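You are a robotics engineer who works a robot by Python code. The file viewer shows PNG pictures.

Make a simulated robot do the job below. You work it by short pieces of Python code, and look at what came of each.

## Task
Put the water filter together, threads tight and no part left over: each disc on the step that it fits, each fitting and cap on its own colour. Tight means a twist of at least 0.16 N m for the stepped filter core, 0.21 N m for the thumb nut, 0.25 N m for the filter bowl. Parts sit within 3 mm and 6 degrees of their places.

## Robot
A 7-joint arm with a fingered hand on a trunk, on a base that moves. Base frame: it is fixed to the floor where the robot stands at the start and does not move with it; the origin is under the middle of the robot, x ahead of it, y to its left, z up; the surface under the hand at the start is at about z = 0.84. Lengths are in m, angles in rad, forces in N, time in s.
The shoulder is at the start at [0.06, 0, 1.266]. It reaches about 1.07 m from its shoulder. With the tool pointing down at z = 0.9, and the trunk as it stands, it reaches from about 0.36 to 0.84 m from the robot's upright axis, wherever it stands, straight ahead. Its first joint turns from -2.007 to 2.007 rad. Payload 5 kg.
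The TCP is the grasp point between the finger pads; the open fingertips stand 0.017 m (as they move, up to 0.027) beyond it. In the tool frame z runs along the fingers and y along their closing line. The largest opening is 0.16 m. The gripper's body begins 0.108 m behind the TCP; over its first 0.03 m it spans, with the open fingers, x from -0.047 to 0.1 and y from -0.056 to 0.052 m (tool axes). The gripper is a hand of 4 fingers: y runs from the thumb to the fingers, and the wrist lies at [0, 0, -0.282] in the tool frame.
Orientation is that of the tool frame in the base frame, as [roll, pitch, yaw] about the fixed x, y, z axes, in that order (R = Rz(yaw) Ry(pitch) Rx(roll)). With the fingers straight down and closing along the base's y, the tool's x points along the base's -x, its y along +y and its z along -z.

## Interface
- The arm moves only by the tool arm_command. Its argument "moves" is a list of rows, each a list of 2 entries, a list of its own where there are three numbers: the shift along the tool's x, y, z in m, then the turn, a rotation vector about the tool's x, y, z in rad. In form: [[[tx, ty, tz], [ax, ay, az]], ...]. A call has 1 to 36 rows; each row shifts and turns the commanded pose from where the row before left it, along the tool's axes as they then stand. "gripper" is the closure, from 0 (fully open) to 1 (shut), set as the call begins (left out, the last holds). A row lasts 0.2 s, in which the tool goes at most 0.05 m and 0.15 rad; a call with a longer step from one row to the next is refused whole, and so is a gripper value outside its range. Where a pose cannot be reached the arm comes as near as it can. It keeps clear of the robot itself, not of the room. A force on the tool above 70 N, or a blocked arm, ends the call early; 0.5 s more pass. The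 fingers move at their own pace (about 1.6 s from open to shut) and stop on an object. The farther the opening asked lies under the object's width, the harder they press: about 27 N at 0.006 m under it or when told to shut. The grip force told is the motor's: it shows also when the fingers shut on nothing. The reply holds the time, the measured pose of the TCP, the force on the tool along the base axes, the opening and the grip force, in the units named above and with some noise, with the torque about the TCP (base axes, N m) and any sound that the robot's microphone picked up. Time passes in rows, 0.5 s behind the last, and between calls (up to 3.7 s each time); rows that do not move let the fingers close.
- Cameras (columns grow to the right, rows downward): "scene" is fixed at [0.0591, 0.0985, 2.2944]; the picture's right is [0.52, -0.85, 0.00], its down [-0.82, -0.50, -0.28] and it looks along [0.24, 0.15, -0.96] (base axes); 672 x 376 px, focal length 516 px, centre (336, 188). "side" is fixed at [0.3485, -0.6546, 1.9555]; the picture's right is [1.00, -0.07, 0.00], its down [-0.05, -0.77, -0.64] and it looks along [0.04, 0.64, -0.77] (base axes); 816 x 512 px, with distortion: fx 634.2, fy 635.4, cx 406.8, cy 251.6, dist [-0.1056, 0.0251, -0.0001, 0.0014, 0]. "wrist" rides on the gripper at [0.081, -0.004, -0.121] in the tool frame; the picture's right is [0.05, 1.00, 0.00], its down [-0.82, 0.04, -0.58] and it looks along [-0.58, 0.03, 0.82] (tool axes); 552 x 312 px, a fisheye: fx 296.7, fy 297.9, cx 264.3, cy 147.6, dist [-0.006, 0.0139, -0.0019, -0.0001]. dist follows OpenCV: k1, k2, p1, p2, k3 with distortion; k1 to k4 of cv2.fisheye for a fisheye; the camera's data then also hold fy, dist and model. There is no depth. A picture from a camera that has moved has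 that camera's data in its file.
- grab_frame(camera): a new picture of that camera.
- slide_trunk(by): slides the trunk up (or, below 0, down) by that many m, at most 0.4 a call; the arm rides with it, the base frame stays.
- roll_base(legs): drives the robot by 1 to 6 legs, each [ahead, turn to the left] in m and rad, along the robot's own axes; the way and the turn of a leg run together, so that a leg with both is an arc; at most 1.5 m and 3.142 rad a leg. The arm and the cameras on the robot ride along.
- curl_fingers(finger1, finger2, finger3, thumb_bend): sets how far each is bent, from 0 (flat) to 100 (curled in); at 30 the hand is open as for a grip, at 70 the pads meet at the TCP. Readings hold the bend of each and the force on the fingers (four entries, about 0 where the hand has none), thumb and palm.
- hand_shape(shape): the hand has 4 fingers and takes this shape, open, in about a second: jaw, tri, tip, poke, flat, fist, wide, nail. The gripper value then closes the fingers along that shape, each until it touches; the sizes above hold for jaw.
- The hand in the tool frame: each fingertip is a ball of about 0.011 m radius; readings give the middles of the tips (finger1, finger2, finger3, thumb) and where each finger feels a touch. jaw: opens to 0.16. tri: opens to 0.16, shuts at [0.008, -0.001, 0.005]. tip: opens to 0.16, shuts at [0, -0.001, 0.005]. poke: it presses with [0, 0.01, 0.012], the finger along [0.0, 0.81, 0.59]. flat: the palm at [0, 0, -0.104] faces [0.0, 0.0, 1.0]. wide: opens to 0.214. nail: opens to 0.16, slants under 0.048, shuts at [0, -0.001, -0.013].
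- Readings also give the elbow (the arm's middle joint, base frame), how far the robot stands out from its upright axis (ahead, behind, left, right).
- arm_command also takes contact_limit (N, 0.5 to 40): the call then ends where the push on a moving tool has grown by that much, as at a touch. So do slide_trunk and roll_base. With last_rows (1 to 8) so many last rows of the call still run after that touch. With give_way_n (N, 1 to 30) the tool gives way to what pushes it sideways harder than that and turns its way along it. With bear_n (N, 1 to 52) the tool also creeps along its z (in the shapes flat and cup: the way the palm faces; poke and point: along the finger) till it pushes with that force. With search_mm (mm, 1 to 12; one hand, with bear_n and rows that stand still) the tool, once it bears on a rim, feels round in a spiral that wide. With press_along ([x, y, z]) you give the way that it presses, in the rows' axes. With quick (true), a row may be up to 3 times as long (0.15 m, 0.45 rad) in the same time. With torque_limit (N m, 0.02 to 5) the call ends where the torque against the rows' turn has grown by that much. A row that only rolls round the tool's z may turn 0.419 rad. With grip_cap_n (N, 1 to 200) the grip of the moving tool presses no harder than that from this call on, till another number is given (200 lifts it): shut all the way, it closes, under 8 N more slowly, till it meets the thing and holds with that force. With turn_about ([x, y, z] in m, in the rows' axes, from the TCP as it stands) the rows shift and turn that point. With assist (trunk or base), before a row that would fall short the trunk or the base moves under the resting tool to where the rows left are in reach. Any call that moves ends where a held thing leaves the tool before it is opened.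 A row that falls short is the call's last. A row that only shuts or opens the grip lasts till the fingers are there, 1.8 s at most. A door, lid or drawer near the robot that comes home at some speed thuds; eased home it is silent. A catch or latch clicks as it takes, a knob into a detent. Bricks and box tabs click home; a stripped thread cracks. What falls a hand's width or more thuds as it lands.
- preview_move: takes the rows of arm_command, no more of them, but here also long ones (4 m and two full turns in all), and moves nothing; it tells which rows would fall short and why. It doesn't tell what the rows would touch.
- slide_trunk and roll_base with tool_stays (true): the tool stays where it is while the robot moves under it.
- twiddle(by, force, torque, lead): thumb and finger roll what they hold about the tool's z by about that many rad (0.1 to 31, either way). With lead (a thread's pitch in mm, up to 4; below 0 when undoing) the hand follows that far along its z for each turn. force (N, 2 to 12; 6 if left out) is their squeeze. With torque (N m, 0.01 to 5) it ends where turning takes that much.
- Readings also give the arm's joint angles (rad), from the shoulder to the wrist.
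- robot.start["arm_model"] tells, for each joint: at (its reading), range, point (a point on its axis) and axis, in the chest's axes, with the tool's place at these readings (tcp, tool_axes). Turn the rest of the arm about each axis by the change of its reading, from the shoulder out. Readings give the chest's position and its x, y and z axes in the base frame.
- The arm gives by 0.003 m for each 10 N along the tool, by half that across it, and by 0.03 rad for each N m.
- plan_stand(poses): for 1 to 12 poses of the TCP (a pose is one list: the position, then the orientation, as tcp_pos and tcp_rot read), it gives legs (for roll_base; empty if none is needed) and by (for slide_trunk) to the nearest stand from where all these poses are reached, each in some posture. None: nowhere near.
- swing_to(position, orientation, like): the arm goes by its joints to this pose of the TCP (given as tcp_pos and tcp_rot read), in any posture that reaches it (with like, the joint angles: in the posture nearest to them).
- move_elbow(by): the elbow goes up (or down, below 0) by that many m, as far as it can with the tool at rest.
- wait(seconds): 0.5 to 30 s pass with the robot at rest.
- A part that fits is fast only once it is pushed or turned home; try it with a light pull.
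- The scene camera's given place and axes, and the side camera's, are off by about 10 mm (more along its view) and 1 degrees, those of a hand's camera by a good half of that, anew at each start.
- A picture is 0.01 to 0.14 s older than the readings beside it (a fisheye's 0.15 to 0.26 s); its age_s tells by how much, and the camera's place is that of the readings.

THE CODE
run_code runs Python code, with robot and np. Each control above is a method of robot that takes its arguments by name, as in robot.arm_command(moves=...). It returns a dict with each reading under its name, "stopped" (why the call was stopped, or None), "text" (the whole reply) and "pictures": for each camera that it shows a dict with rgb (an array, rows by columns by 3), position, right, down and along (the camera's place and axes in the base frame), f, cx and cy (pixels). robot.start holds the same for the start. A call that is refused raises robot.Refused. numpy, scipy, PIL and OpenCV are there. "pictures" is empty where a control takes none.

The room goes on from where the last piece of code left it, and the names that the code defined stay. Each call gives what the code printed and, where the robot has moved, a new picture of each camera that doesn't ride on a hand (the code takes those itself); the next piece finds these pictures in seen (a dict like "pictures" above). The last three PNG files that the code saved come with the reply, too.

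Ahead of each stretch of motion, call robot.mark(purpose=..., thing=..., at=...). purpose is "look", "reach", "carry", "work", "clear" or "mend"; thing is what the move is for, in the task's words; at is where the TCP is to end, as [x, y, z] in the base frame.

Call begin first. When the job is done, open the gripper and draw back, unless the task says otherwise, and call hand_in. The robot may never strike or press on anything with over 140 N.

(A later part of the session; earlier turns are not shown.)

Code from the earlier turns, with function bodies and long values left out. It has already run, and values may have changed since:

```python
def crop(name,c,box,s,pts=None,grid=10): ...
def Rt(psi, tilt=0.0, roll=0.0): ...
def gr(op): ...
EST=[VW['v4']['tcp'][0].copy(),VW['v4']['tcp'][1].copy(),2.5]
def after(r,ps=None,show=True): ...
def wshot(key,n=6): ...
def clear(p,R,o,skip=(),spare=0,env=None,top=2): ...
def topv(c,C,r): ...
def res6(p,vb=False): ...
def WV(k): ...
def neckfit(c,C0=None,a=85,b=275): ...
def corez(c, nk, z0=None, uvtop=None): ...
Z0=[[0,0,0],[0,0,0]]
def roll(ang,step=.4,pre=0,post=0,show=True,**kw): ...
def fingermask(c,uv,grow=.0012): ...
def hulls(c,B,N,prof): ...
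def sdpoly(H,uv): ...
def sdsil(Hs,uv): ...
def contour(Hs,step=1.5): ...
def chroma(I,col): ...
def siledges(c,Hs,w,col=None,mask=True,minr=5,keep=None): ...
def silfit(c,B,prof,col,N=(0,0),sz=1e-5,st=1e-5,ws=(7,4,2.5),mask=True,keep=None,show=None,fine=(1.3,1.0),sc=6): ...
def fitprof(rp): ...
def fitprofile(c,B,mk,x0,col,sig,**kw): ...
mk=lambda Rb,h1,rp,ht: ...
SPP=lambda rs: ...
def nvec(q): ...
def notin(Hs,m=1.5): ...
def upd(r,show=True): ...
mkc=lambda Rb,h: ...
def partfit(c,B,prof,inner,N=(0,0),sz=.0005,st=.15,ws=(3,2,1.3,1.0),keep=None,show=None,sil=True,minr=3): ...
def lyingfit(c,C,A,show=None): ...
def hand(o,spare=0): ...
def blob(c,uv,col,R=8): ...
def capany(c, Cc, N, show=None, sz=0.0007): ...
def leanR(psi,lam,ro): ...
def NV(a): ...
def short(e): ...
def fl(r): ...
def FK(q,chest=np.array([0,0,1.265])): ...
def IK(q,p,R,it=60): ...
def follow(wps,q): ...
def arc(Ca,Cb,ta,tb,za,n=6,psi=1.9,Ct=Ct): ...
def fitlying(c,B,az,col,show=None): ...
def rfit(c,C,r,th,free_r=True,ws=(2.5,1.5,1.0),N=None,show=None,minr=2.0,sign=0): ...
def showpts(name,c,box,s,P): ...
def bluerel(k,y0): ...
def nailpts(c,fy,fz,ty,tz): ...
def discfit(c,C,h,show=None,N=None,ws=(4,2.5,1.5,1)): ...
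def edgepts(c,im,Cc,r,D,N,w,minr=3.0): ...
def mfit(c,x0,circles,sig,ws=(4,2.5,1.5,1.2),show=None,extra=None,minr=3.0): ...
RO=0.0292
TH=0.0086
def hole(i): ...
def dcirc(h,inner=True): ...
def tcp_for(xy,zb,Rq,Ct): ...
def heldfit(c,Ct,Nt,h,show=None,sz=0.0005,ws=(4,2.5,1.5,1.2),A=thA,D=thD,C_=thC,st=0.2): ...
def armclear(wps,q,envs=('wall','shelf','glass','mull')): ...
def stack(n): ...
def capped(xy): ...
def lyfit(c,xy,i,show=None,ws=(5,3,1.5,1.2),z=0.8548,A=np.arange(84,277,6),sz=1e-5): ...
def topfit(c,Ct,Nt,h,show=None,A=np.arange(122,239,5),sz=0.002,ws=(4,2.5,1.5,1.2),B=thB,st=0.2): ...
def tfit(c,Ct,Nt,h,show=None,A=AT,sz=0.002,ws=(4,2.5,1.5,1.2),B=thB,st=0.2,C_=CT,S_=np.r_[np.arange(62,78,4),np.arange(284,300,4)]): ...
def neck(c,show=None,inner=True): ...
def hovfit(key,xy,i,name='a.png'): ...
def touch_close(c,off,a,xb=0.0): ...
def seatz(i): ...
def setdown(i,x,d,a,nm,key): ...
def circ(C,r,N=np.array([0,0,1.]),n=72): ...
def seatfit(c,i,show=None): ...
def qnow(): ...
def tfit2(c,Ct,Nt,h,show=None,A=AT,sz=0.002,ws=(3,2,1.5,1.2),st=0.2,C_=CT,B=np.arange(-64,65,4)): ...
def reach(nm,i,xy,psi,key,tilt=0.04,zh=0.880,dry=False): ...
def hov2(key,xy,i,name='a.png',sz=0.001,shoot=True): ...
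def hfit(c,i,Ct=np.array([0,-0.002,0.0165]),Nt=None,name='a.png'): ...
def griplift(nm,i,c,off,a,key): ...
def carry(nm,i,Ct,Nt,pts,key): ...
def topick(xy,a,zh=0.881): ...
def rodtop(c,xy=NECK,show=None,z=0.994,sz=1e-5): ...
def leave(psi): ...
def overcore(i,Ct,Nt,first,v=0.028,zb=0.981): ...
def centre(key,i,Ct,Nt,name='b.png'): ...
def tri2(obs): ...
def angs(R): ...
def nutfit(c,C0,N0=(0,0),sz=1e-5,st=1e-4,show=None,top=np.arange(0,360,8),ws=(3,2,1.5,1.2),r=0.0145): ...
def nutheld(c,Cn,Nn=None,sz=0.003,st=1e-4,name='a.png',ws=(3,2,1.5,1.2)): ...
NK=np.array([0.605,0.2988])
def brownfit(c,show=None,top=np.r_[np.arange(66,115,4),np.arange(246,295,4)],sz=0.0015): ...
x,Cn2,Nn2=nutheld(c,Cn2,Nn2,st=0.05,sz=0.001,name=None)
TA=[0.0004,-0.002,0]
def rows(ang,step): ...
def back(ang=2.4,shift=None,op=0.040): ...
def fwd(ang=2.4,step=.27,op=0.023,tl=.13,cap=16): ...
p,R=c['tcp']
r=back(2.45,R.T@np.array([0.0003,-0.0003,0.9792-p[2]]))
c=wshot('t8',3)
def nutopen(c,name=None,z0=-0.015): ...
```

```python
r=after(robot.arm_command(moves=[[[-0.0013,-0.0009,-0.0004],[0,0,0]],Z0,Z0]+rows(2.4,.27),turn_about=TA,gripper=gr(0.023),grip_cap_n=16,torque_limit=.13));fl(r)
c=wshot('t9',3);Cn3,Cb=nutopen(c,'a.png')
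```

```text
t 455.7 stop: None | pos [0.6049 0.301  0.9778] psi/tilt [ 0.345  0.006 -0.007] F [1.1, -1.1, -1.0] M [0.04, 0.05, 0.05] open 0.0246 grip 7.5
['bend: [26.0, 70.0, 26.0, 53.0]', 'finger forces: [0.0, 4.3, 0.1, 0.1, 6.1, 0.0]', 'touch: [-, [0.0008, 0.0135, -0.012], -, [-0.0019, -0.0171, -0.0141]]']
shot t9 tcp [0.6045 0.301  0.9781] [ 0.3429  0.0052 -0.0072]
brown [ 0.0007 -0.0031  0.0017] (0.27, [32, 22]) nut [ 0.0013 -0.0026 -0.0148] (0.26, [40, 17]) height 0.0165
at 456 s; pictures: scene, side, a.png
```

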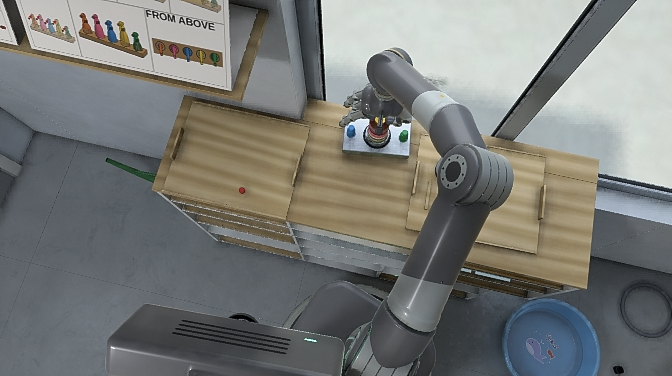

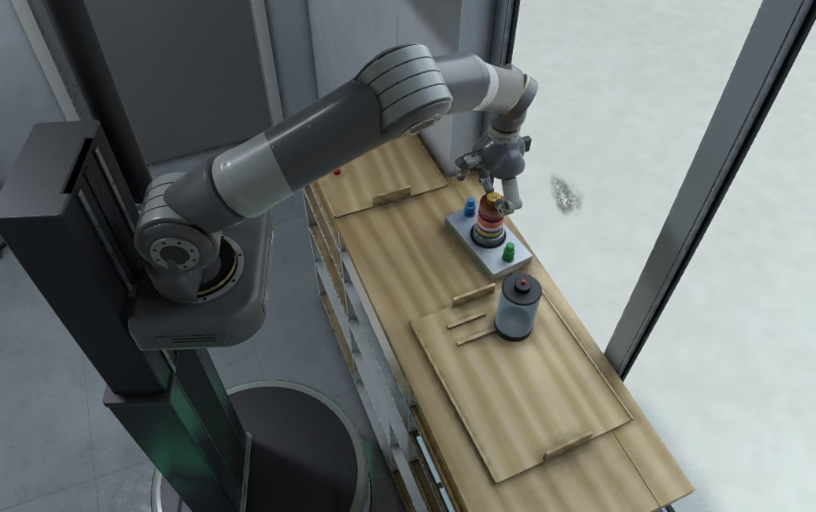

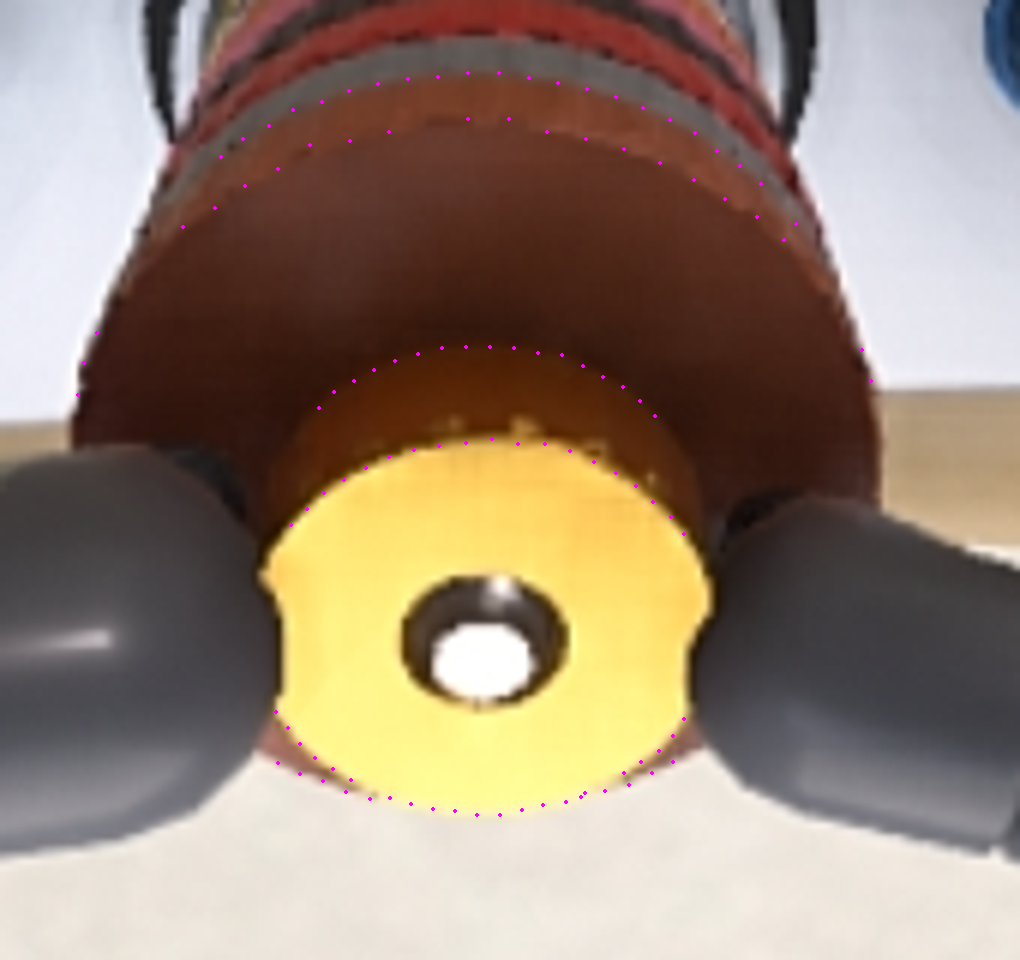

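```python
def rodoff(c,Cn):
    p,R=c['tcp'];C=p+R@Cn
    h=mfit(c,np.r_[C,0,0],lambda x:[(0,0.0147,np.r_[np.arange(-56,57,6),np.arange(130,231,6)])],[.003,.003,1e-5,1e-4,1e-4],ws=(2,1.2))[0]
    t=mfit(c,np.r_[h[:2],C[2]+0.003,0,0],lambda x:[(0,0.00305,np.arange(0,360,15))],[1e-5,1e-5,.01,1e-4,1e-4],ws=(3,2,1.2))
    return round(t[0][2]-h[2],5),t[1:]
print('t8',rodoff(WV('t8'),np.array([-0.0015,-0.0031,-0.0157])),'t9',rodoff(WV('t9'),Cn3))
for k in range(2):
    r=back(2.4);c=wshot('u%d'%k,3);Cn3,Cb=nutopen(c,'a.png');print(rodoff(c,Cn3))
    r=fwd(2.4,op=0.021)
    if r['stopped'] or r['moment'][2]>0.12: break
```

```text
t8 (np.float64(0.00153), (0.21, [24])) t9 (np.float64(0.00207), (0.17, [24]))
t 458.7 stop: None | pos [0.604  0.2986 0.978 ] psi/tilt [2.752 0.006 0.01 ] F [0.6, 0.4, 0.4] M [0.0, -0.02, 0.0] open 0.0398 grip 0.0
shot u0 tcp [0.6038 0.2982 0.9782] [2.7511 0.0065 0.0104]
brown [ 0.0003 -0.0014  0.0015] (0.27, [31, 23]) nut [-0.0002 -0.0019 -0.0146] (0.16, [37, 16]) height 0.0161
(np.float64(0.00187), (0.2, [24]))
t 462.0 stop: None | pos [0.6052 0.3018 0.9788] psi/tilt [ 0.338  0.005 -0.008] F [0.3, -1.7, 0.5] M [0.01, 0.0, 0.05] open 0.0237 grip 12.5
['bend: [27.0, 70.0, 27.0, 53.0]', 'finger forces: [0.1, 9.9, 0.0, 0.1, 12.0, 0.0]', 'touch: [-, [-0.0006, 0.0127, -0.0123], -, [0.0011, -0.0155, -0.0144]]']
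t 464.9 stop: None | pos [0.6038 0.2972 0.9791] psi/tilt [2.759 0.002 0.011] F [0.4, 0.1, 0.3] M [0.02, -0.01, 0.01] open 0.0397 grip 0.1
shot u1 tcp [0.6034 0.2972 0.9787] [2.7582 0.0016 0.0115]
brown [ 0.0024 -0.002   0.0026] (0.35, [20, 24]) nut [-0.0005 -0.0018 -0.0142] (0.13, [37, 17]) height 0.0168
(np.float64(0.00256), (0.36, [24]))
t 467.9 stop: None | pos [0.6051 0.301  0.9778] psi/tilt [ 0.342  0.004 -0.006] F [0.2, -2.5, 1.0] M [0.05, -0.01, 0.07] open 0.0238 grip 13.0
['bend: [27.0, 71.0, 27.0, 53.0]', 'finger forces: [0.0, 9.8, 0.0, 0.0, 12.7, 0.0]', 'touch: [-, [0.0014, 0.0135, -0.0123], -, [-0.0016, -0.0159, -0.0134]]']
at 468 s; pictures: scene, side, a.png
```

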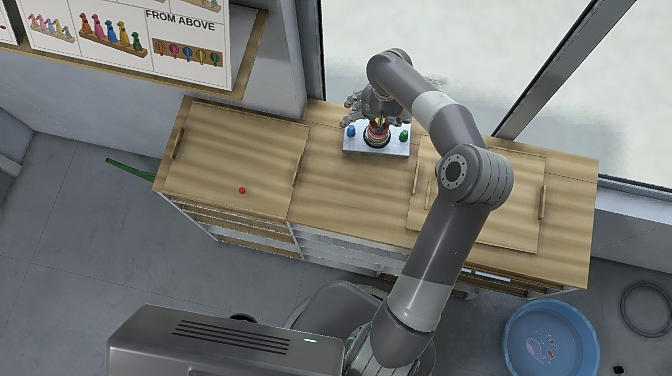

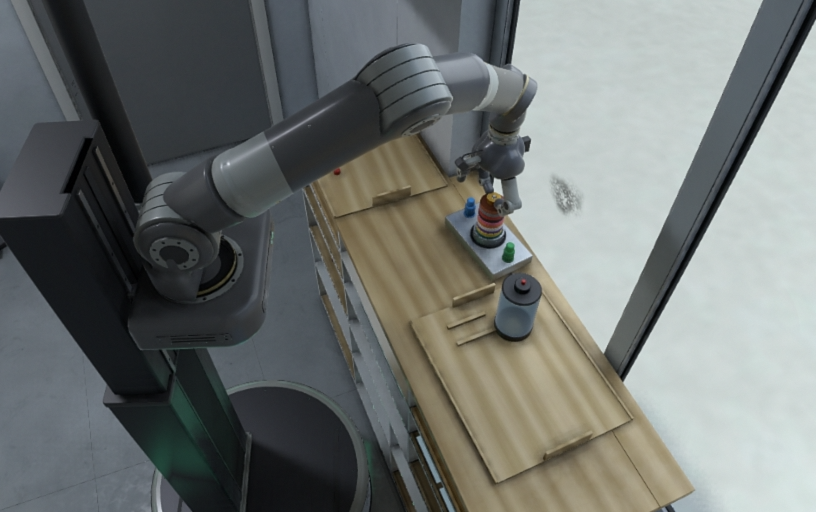

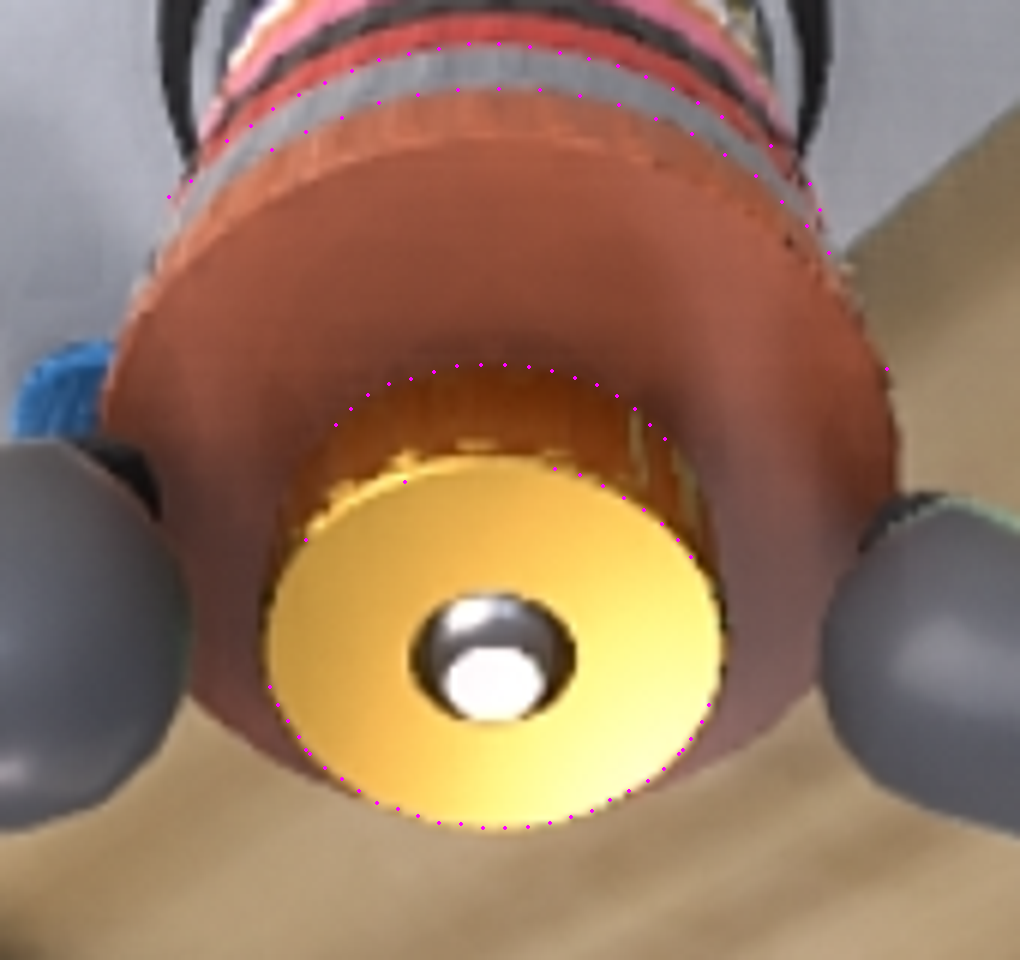

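```python
def stroke(k):
    global Cn3,c
    r=back(2.4);c=wshot('u%d'%k,3);p,R=c['tcp']
    x=mfit(c,np.r_[p+R@Cn3,0,0],lambda x:[(0,0.0147,np.r_[np.arange(-56,57,6),np.arange(100,261,6)]),(-0.0119,0.015,np.arange(-50,51,6))],[.003,.003,.002,1e-4,1e-4],ws=(4,3,2,1.2))
    Cn3=R.T@(x[0][:3]-p);print('nut',Cn3,x[1:],rodoff(c,Cn3));crop('a.png',c,(180,50,350,210),6)
    return fwd(2.4,op=0.022)
Cn3=np.array([-0.0005,-0.0018,-0.0138])
for k in range(2,5):
    r=stroke(k)
    if r['stopped'] or r['moment'][2]>0.11: break
```

```text
t 470.8 stop: None | pos [0.6037 0.2981 0.9774] psi/tilt [2.756 0.001 0.012] F [-0.3, -0.4, 1.0] M [0.02, -0.02, 0.01] open 0.0395 grip 0.0
shot u2 tcp [0.6036 0.2984 0.9773] [ 2.7554 -0.0003  0.0117]
nut [ 0.0001 -0.0023 -0.0142] (0.16, [43, 17]) (np.float64(0.00332), (0.48, [24]))
t 474.1 stop: None | pos [0.6046 0.3014 0.9788] psi/tilt [ 0.349  0.004 -0.004] F [-1.0, -1.7, 0.1] M [-0.03, 0.01, 0.02] open 0.0236 grip 8.7
['bend: [15.0, 71.0, 27.0, 53.0]', 'finger forces: [0.0, 7.1, 0.0, 0.1, 8.7, 0.0]', 'touch: [-, [-0.0014, 0.0121, -0.012], -, [0.0016, -0.0175, -0.0129]]']
t 477.0 stop: None | pos [0.6049 0.2976 0.9794] psi/tilt [ 2.757 -0.     0.01 ] F [-0.1, -0.1, -0.7] M [0.03, -0.02, 0.01] open 0.0396 grip 0.1
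shot u3 tcp [0.6032 0.2973 0.9787] [2.7571 0.0006 0.0091]
nut [-0.0007 -0.0018 -0.0139] (0.13, [39, 17]) (np.float64(0.00384), (0.49, [21]))
t 480.3 stop: None | pos [0.6054 0.3012 0.9792] psi/tilt [ 0.341  0.004 -0.005] F [1.4, -5.0, 0.9] M [0.01, 0.04, 0.04] open 0.024 grip 9.5
['bend: [27.0, 71.0, 27.0, 53.0]', 'finger forces: [0.0, 5.8, 0.0, 0.1, 10.3, 0.1]', 'touch: [-, [0.0015, 0.0137, -0.0108], -, [-0.0013, -0.0168, -0.011]]']
t 484.0 stop: None | pos [0.6042 0.2991 0.9787] psi/tilt [2.761 0.001 0.006] F [0.9, -0.5, -0.2] M [0.01, 0.0, 0.01] open 0.0401 grip 0.0
shot u4 tcp [0.6046 0.2985 0.9784] [2.7603 0.0007 0.007 ]
nut [ 0.0007 -0.0021 -0.0141] (0.13, [38, 16]) (np.float64(0.00421), (0.25, [24]))
t 487.3 stop: None | pos [0.6056 0.3009 0.9785] psi/tilt [ 0.346  0.007 -0.007] F [0.1, -2.1, 0.8] M [0.02, 0.03, 0.01] open 0.0236 grip 8.1
['bend: [27.0, 71.0, 26.0, 53.0]', 'finger forces: [0.0, 6.6, 0.0, 0.0, 7.7, 0.1]', 'touch: [-, [-0.0016, 0.0117, -0.0112], -, [0.0012, -0.0167, -0.011]]']
at 487 s; pictures: scene, side, a.png
```

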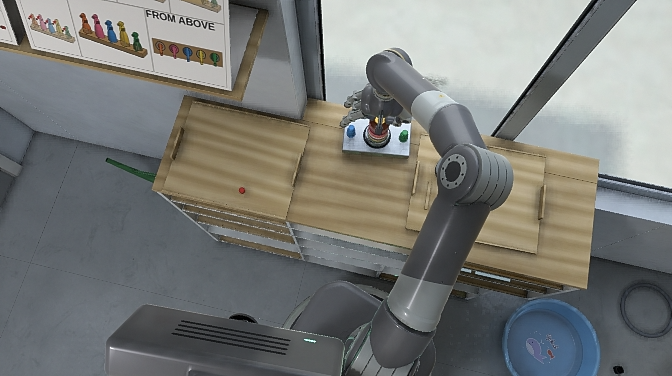

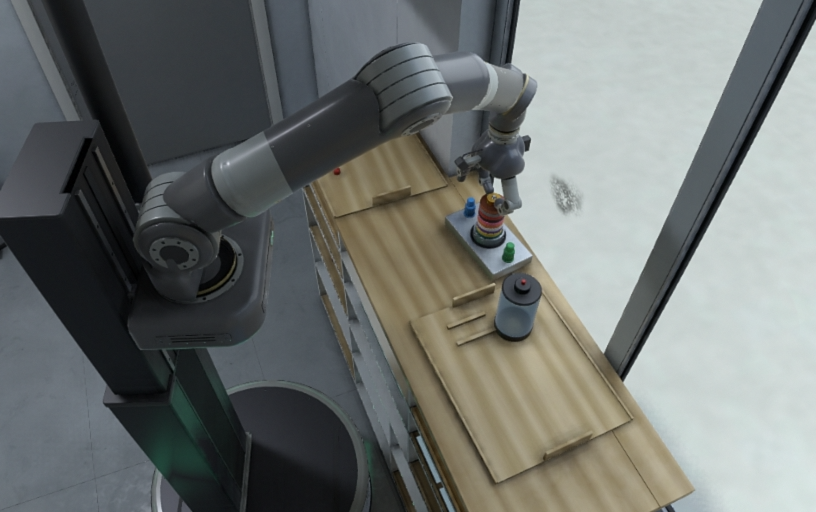

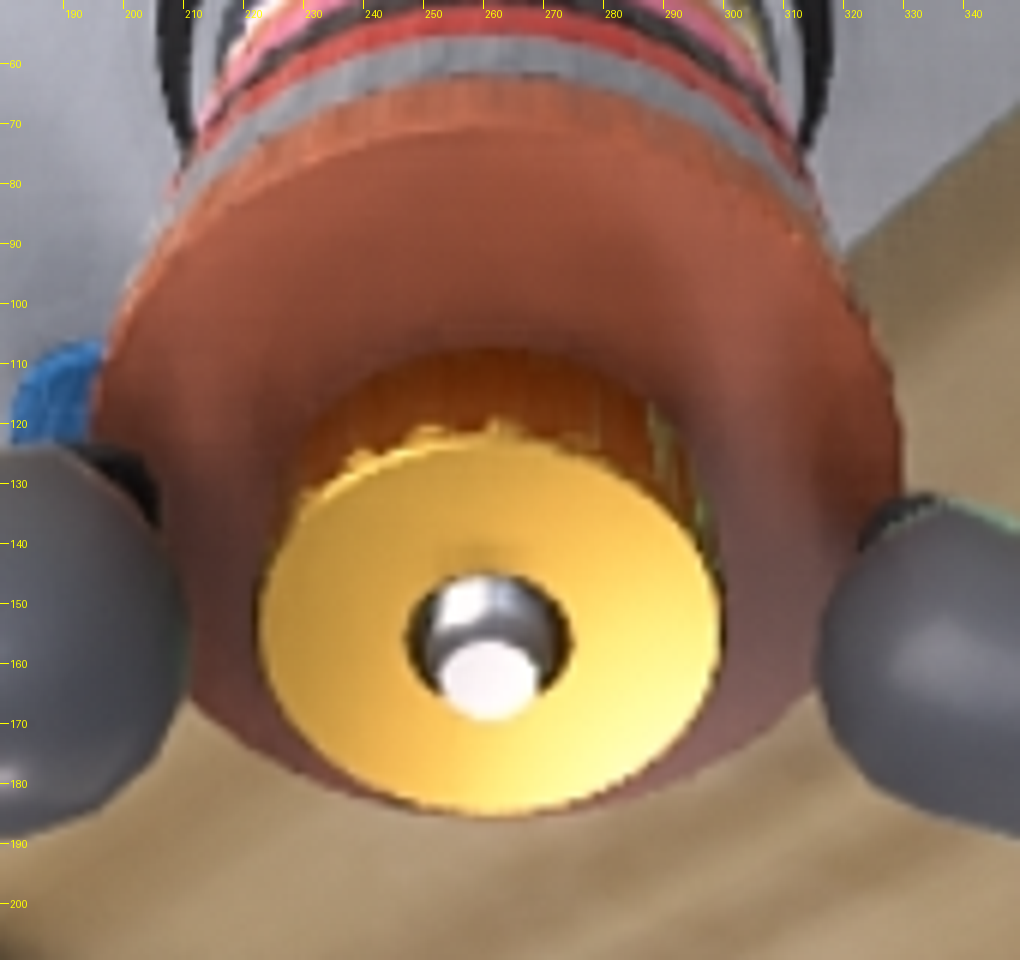

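```python
for k in range(5,8):
    r=stroke(k)
    if r['stopped'] or r['moment'][2]>0.10: break
```

```text
t 490.3 stop: None | pos [0.6033 0.2976 0.9794] psi/tilt [2.755 0.002 0.005] F [0.2, -0.1, 0.8] M [-0.01, -0.01, 0.03] open 0.0394 grip 0.1
shot u5 tcp [0.6031 0.2981 0.9784] [2.7543 0.0028 0.0051]
nut [-0.0002 -0.0023 -0.0126] (0.13, [37, 17]) (np.float64(0.00435), (0.12, [24]))
t 493.5 stop: None | pos [0.605  0.3006 0.9779] psi/tilt [ 0.347  0.003 -0.004] F [0.5, -1.9, 2.8] M [-0.02, 0.02, 0.05] open 0.0235 grip 5.3
['bend: [26.0, 71.0, 26.0, 53.0]', 'finger forces: [0.0, 4.6, 0.0, 0.0, 6.8, 0.0]', 'touch: [-, [0.0004, 0.0126, -0.0104], -, [-0.0009, -0.0168, -0.0104]]']
t 496.6 stop: None | pos [0.6047 0.2979 0.98  ] psi/tilt [2.755 0.002 0.002] F [0.3, 0.2, -0.7] M [0.0, 0.02, -0.03] open 0.0399 grip 0.0
shot u6 tcp [0.6038 0.2984 0.9797] [2.754  0.0018 0.0025]
nut [ 0.0004 -0.0021 -0.0114] (0.15, [38, 17]) (np.float64(0.00489), (0.23, [24]))
t 499.9 stop: None | pos [0.6065 0.3007 0.9785] psi/tilt [ 0.345  0.008 -0.008] F [0.5, -1.1, 1.5] M [0.01, 0.02, 0.0] open 0.0231 grip 5.0
['bend: [15.0, 70.0, 25.0, 53.0]', 'finger forces: [0.0, 4.1, 0.0, 0.1, 5.6, 0.1]', 'touch: [-, [-0.0009, 0.013, -0.0097], -, [0.0002, -0.0172, -0.0097]]']
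t 502.8 stop: None | pos [0.604  0.2987 0.9784] psi/tilt [2.753 0.003 0.005] F [0.3, 0.1, 0.0] M [0.01, -0.03, -0.03] open 0.0396 grip 0.1
shot u7 tcp [0.6036 0.2989 0.9778] [2.7528 0.0033 0.0059]
nut [-0.0001 -0.0027 -0.0119] (0.14, [40, 17]) (np.float64(0.00524), (0.11, [24]))
t 505.9 stop: None | pos [0.605  0.3013 0.9796] psi/tilt [ 0.343  0.006 -0.005] F [0.8, 0.5, 3.9] M [0.01, 0.0, 0.08] open 0.0228 grip 4.4
['bend: [22.0, 71.0, 22.0, 53.0]', 'finger forces: [0.0, 4.6, 0.1, 0.1, 5.0, 0.1]', 'touch: [-, [0.001, 0.0128, -0.009], -, [-0.0006, -0.0161, -0.0091]]']
at 506 s; pictures: scene, side, a.png
```

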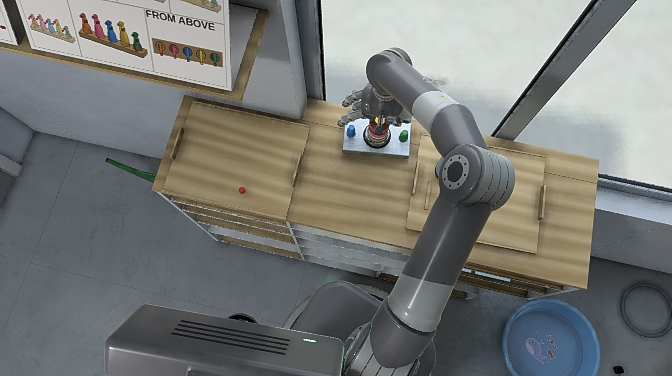

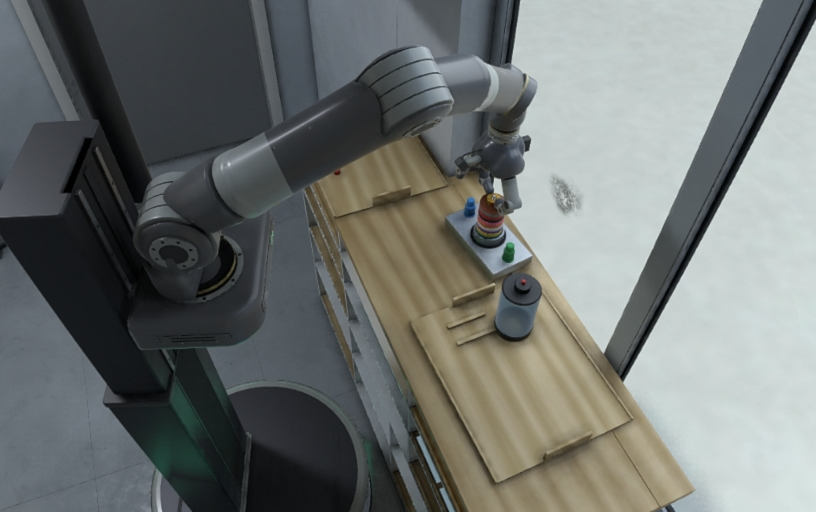

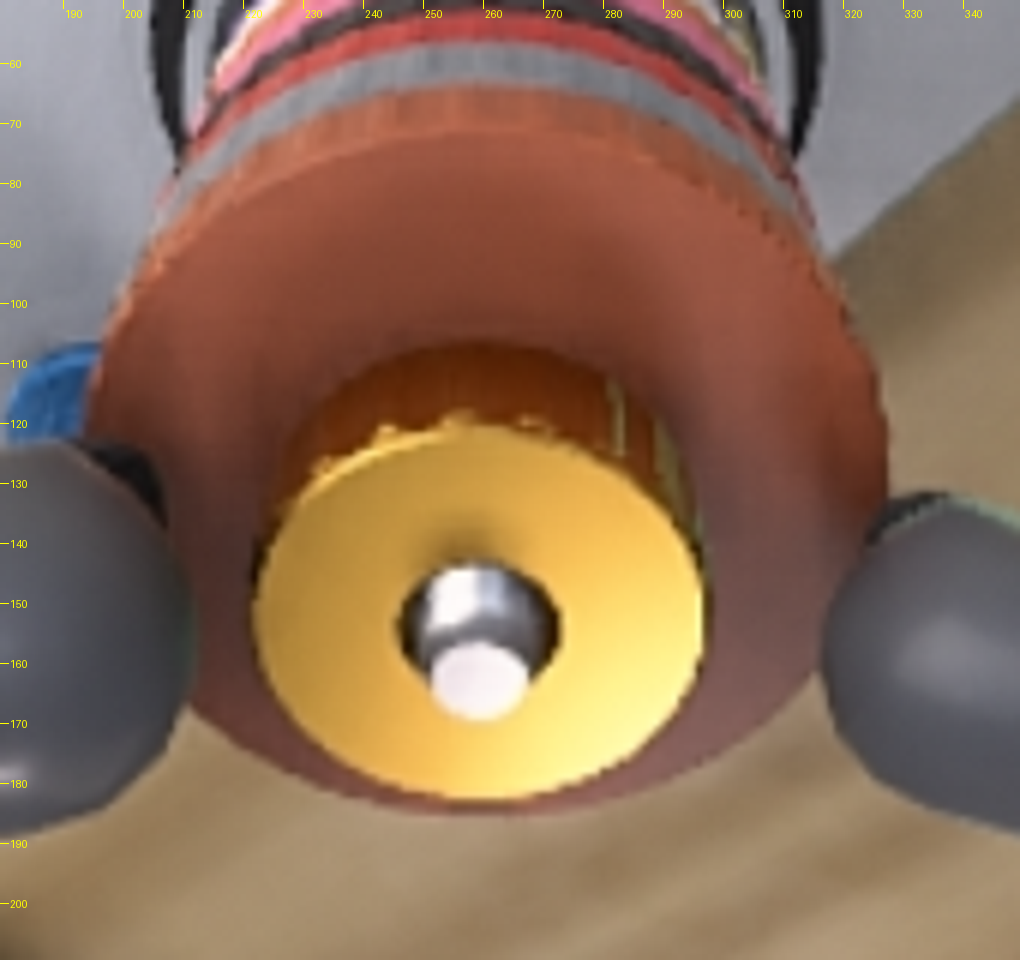

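```python
r=back(2.4,[0,0,0.0011]);fl(r);c=wshot('u8',4);p,R=c['tcp']
x=mfit(c,np.r_[p+R@(Cn3+np.array([0,0,-0.0006])),0,0],lambda x:[(0,0.0147,np.r_[np.arange(-56,57,6),np.arange(100,261,6)]),(-0.0119,0.015,np.arange(-50,51,6))],[.003,.003,.002,1e-4,1e-4],ws=(4,3,2,1.2))
Cn3=R.T@(x[0][:3]-p);print('nut',Cn3,x[1:],rodoff(c,Cn3));sh=[]
bx=mfit(c,np.r_[x[0][:2],x[0][2]-0.012,0,0],lambda x:[(0,RO-.0001,np.r_[np.arange(-70,71,5),np.arange(146,216,4)]),(-TH,RO,np.arange(-52,53,4))],[.0003,.0003,.003,1e-4,1e-4],ws=(2,1.5,1.2),show=sh);print('brown',R.T@(bx[0][:3]-p),bx[1:],x[0][2]-bx[0][2])
showpts('a.png',c,(180,50,350,210),6,np.vstack(sh))
```

```text
t 509.0 stop: None | pos [0.6043 0.2979 0.9781] psi/tilt [2.755 0.001 0.01 ] F [0.4, 0.3, -0.3] M [-0.04, 0.0, -0.05] open 0.0398 grip 0.2
['bend: [1.0, 64.0, 2.0, 50.0]', 'finger forces: [0.0, 0.0, 0.0, 0.0, 0.0, 0.1]']
shot u8 tcp [0.6041 0.2986 0.9778] [2.754  0.0012 0.0092]
nut [ 0.0001 -0.0025 -0.012 ] (0.15, [37, 16]) (np.float64(0.00326), (0.52, [11]))
brown [ 0.0003 -0.0021  0.001 ] (0.22, [41, 25]) 0.012944981255149646
at 509 s; pictures: scene, side, a.png
```

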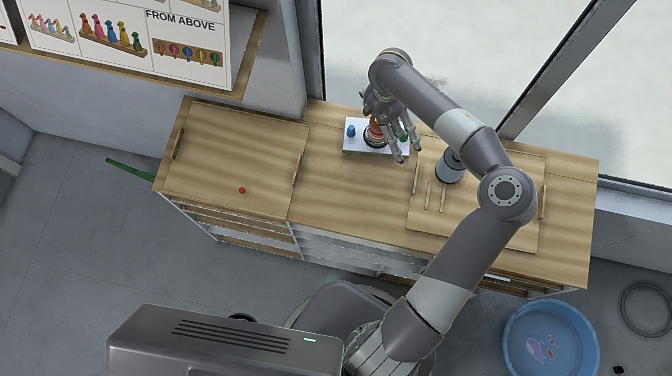

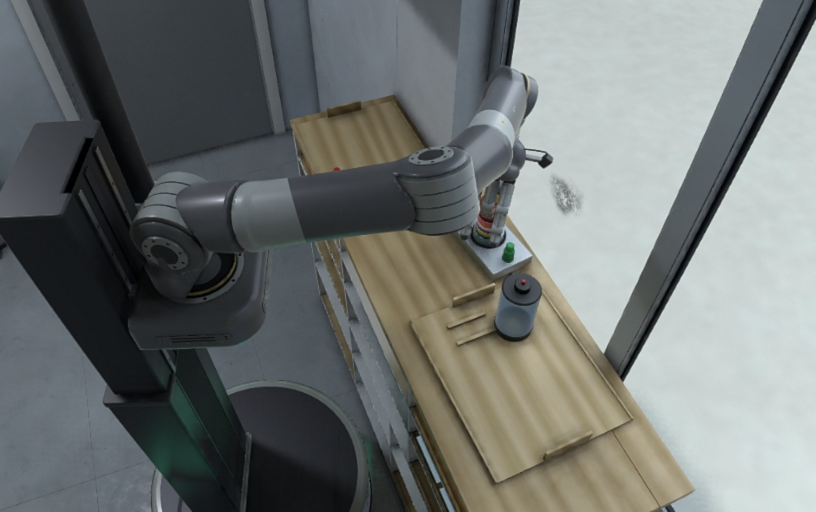

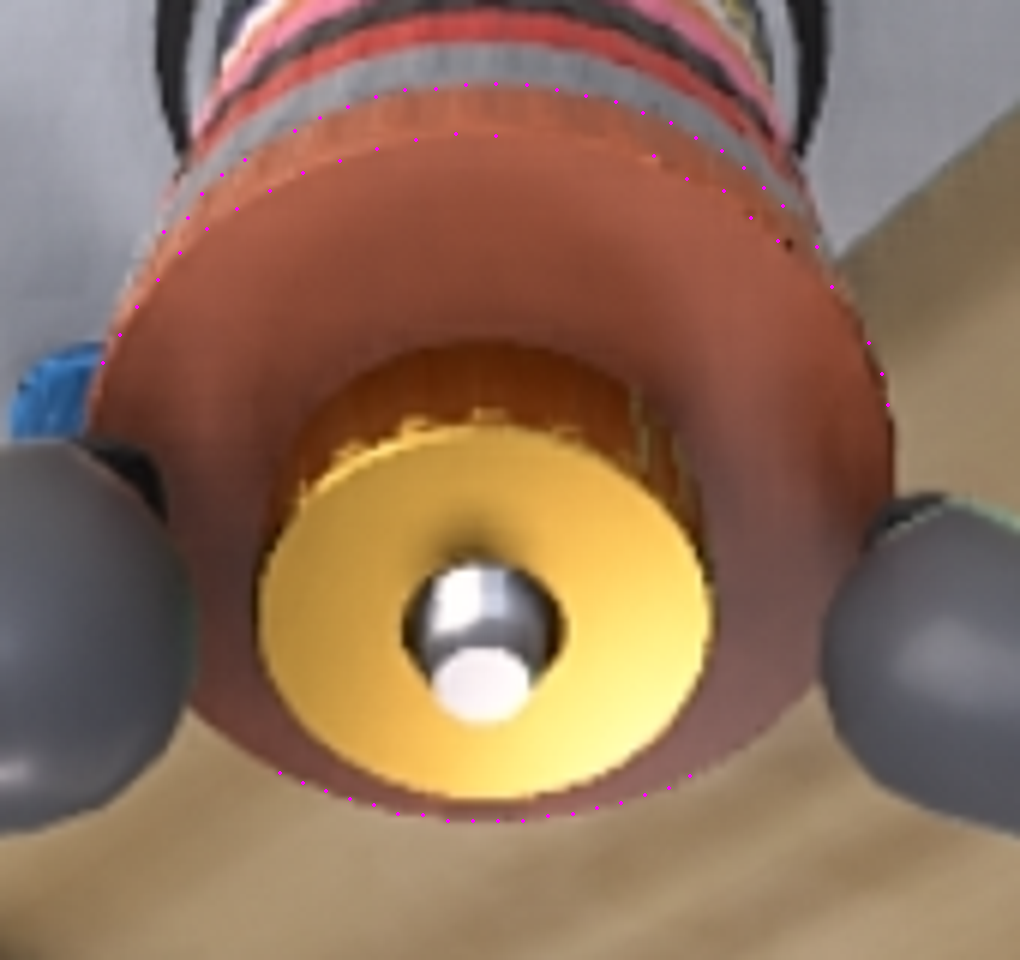

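```python
r=after(robot.arm_command(moves=[Z0]+rows(2.4,.17),turn_about=TA,gripper=gr(0.017),grip_cap_n=22,torque_limit=.19));print(r['text'])
c=wshot('u9',3);crop('a.png',c,(180,50,350,210),6)
```

```text
t 513.6 stop: stopped in row 16: the torque grew by the amount asked; the commanded pose is now the measured one | pos [0.6062 0.3011 0.9775] psi/tilt [ 0.358  0.006 -0.002] F [-0.1, -0.8, 0.8] M [-0.05, -0.02, 0.17] open 0.0215 grip 20.9
clock: 513.6
tcp_pos: [0.6062, 0.3011, 0.9775]
tcp_rot: [3.14, 0.006, -2.784]
contact_force: [-0.1, -0.8, 0.8]
moment: [-0.05, -0.02, 0.17]
opening: 0.0215
grasp_force: 20.9
shape: nail
bend: [25.0, 71.0, 27.0, 53.0]
finger forces: [0.0, 17.8, 0.0, 0.1, 19.2, 0.1]
fingertips: [[0.0303, 0.0978, 0.0039], [0.0, 0.0198, -0.0119], [-0.0293, 0.0943, 0.0038], [-0.0002, -0.026, -0.0139]]
touch: [-, [-0.0011, 0.0132, -0.0086], -, [0.0018, -0.0167, -0.008]]
joint angles: [-0.007, 0.977, 0.761, 1.515, 2.677, -1.127, 2.519]
elbow: [0.3941, 0.032, 1.4629]
joints allow a turn about the tool's z of: [0.524, -6.283]
trunk travel left (down, up): [-0.877, 0.113]
robot x, y, heading: [-0.0012, 0.0051, 0.001]
stands out: [0.667, 0.302, 0.416, 0.345]
chest position: [0.0006, 0.0002, 1.2676]
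chest axes: [[1.0, 0.0, 0.0], [0.0, 1.0, 0.0], [0.0, 0.0, 1.0]]
stopped in row 16: the torque grew by the amount asked; the commanded pose is now the measured one
shot u9 tcp [0.6055 0.3015 0.9776] [ 0.3566  0.0056 -0.001 ]
at 514 s; pictures: scene, side, a.png
```

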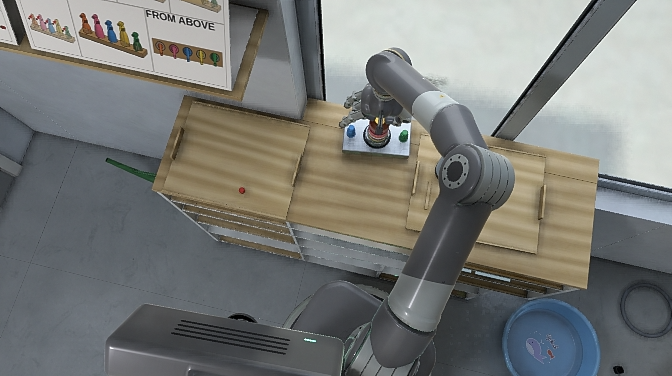

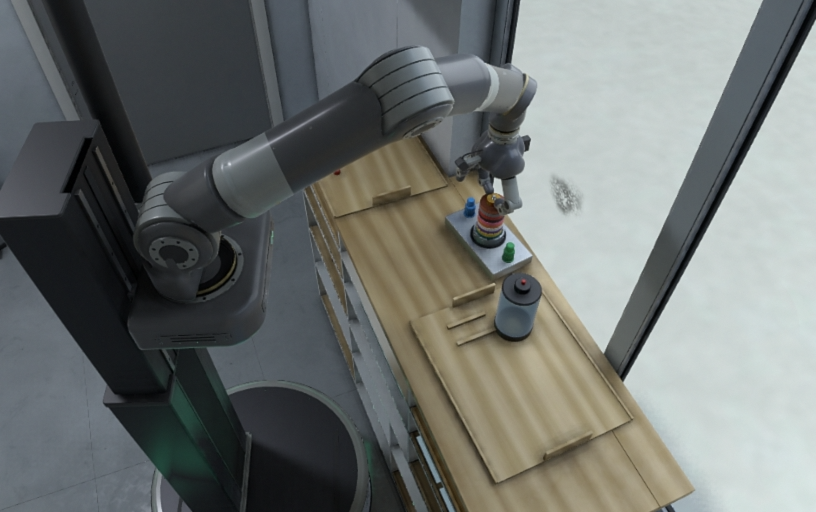

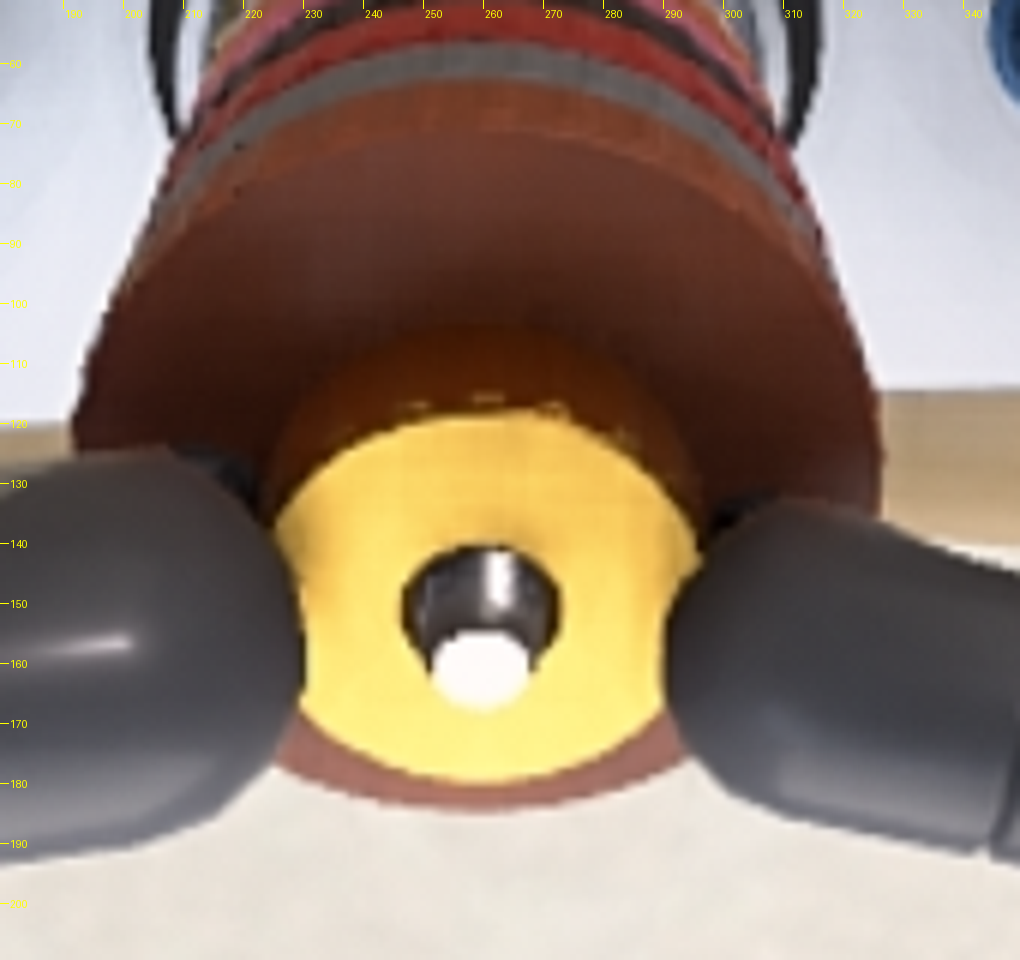

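```python
print([clear(np.r_[NK,0.978],Rt(psi,0,0),0.03,('stack','core'),s)[0] for psi in (0.1,0.0) for s in (0,1)])
r=after(robot.arm_command(moves=rows(0.32,.04)+[Z0]*2,turn_about=TA,torque_limit=.14));print(r['text'])
```

```text
[(33.9, 'f3', 'glass'), (36.3, 'box', 'glass'), (23.0, 'f3', 'glass'), (30.3, 'f3', 'glass')]
t 516.1 stop: None | pos [0.6053 0.3008 0.9786] psi/tilt [ 0.041  0.004 -0.005] F [1.9, 0.3, 3.8] M [0.01, 0.03, 0.25] open 0.0215 grip 21.4
clock: 516.1
tcp_pos: [0.6053, 0.3008, 0.9786]
tcp_rot: [3.137, 0.004, -3.101]
contact_force: [1.9, 0.3, 3.8]
mean force: [1.68, 0.28, 3.62]
moment: [0.01, 0.03, 0.25]
opening: 0.0215
grasp_force: 21.4
shape: nail
bend: [25.0, 71.0, 27.0, 53.0]
finger forces: [0.0, 17.7, 0.0, 0.1, 18.5, 0.0]
fingertips: [[0.0303, 0.0978, 0.0039], [0.0, 0.0198, -0.0119], [-0.0293, 0.0943, 0.0038], [-0.0002, -0.026, -0.0139]]
touch: [-, [0.0019, 0.0129, -0.0049], -, [0.0, -0.0168, -0.0067]]
joint angles: [-0.054, 0.944, 0.679, 1.508, 2.752, -1.089, 2.772]
elbow: [0.3915, 0.0436, 1.4698]
joints allow a turn about the tool's z of: [0.175, -6.283]
trunk travel left (down, up): [-0.877, 0.113]
robot x, y, heading: [-0.0012, 0.0051, 0.001]
stands out: [0.669, 0.302, 0.411, 0.345]
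chest position: [0.0006, 0.0002, 1.2676]
chest axes: [[1.0, 0.0, -0.0001], [0.0, 1.0, 0.0], [0.0001, 0.0, 1.0]]
at 516 s; pictures: scene, side
```

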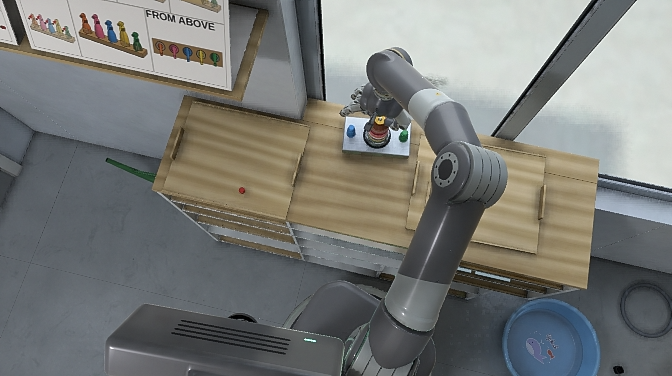

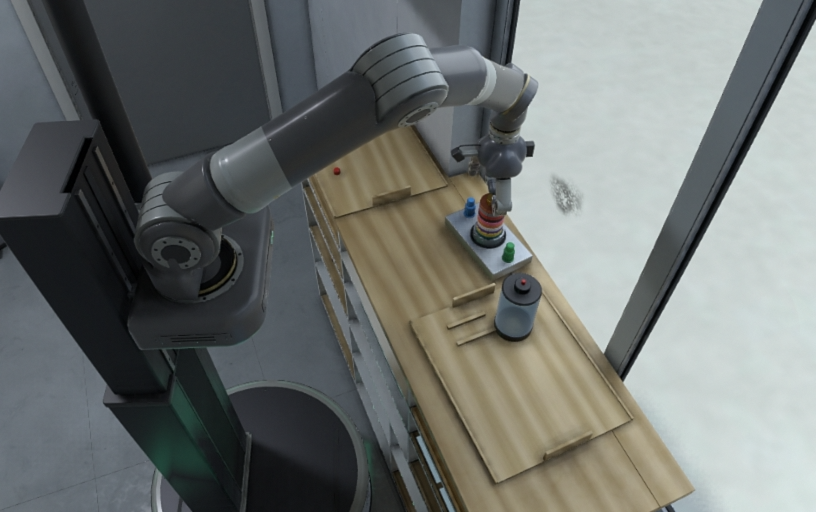

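```python
def meanM(n=12):
    M=[];F=[]
    for k in range(n):
        r=robot.grab_frame(camera='wrist')
        if 'moment' in r: M.append(r['moment']);F.append(r['contact_force'])
    return (np.mean(M,0),np.std(M,0),np.mean(F,0),r['clock']) if M else r['text']
print(meanM())
c=wshot('u10',4)
g=lambda c_:dict(c_,rgb=(255*(c_['rgb']/255.)**0.6).astype(np.uint8))
crop('a.png',g(WV('u9')),(205,55,315,190),8);crop('b.png',g(c),(205,55,315,190),8)
```

```text
taken
shot u10 tcp [0.6048 0.3012 0.9789] [ 0.0403  0.0027 -0.0048]
at 516 s; pictures: a.png, b.png
```

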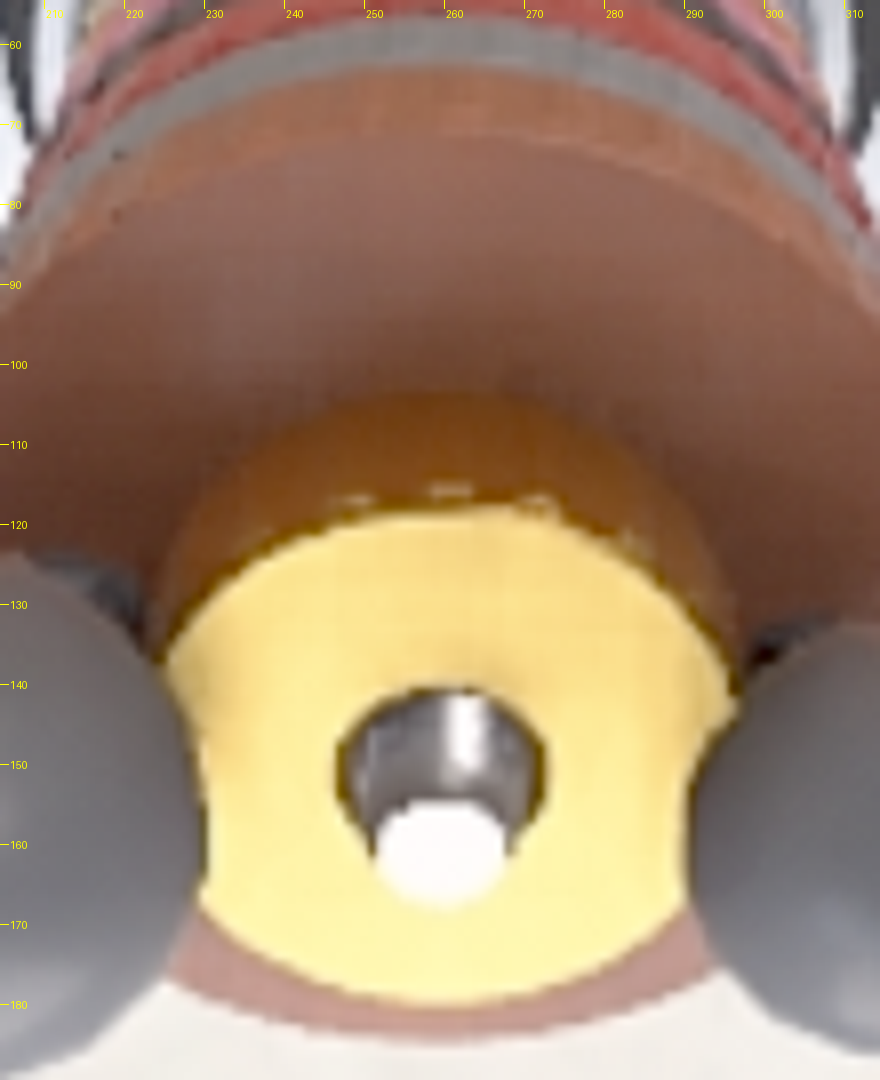

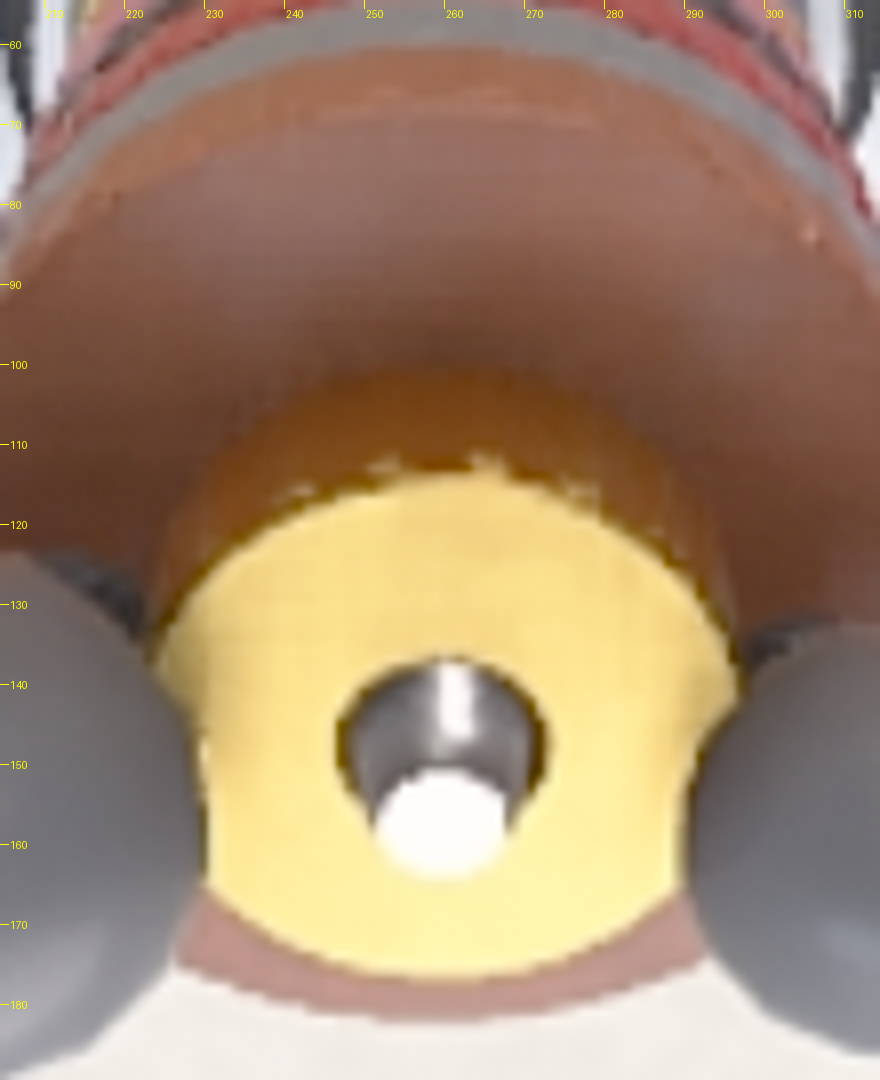

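```python
r=after(robot.arm_command(moves=[[[0,0,0.001],[0,0,0]],Z0]+rows(0.14,.035)+[Z0]*2,turn_about=TA,gripper=1,grip_cap_n=30,torque_limit=.12));print(r['text'])
c=wshot('u11',4);crop('b.png',g(c),(205,55,315,190),8)
```

```text
t 517.8 stop: None | pos [0.6065 0.301  0.9792] psi/tilt [-0.101  0.007 -0.004] F [2.2, -0.7, 4.5] M [-0.02, 0.05, 0.3] open 0.0209 grip 26.8
clock: 517.8
tcp_pos: [0.6065, 0.301, 0.9792]
tcp_rot: [3.138, 0.007, 3.041]
contact_force: [2.2, -0.7, 4.5]
mean force: [0.75, -0.56, 4.7]
moment: [-0.02, 0.05, 0.3]
opening: 0.0209
grasp_force: 26.8
shape: nail
bend: [25.0, 71.0, 27.0, 54.0]
finger forces: [0.0, 23.9, 0.1, 0.0, 24.6, 0.0]
fingertips: [[0.0303, 0.0978, 0.0039], [0.0, 0.0198, -0.0119], [-0.0293, 0.0943, 0.0038], [-0.0002, -0.0252, -0.0138]]
touch: [-, [0.0024, 0.0125, -0.0036], -, [-0.0001, -0.0171, -0.0065]]
joint angles: [-0.079, 0.929, 0.639, 1.511, 2.78, -1.07, 2.887]
elbow: [0.386, 0.0482, 1.4728]
joints allow a turn about the tool's z of: [0.175, -6.283]
trunk travel left (down, up): [-0.877, 0.113]
robot x, y, heading: [-0.0012, 0.0051, 0.001]
stands out: [0.668, 0.302, 0.415, 0.345]
chest position: [0.0005, 0.0003, 1.2676]
chest axes: [[1.0, 0.0, 0.0], [0.0, 1.0, -0.0001], [0.0, 0.0001, 1.0]]
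shot u11 tcp [0.6064 0.3008 0.9792] [-0.1013  0.0064 -0.0032]
at 518 s; pictures: scene, side, b.png
```

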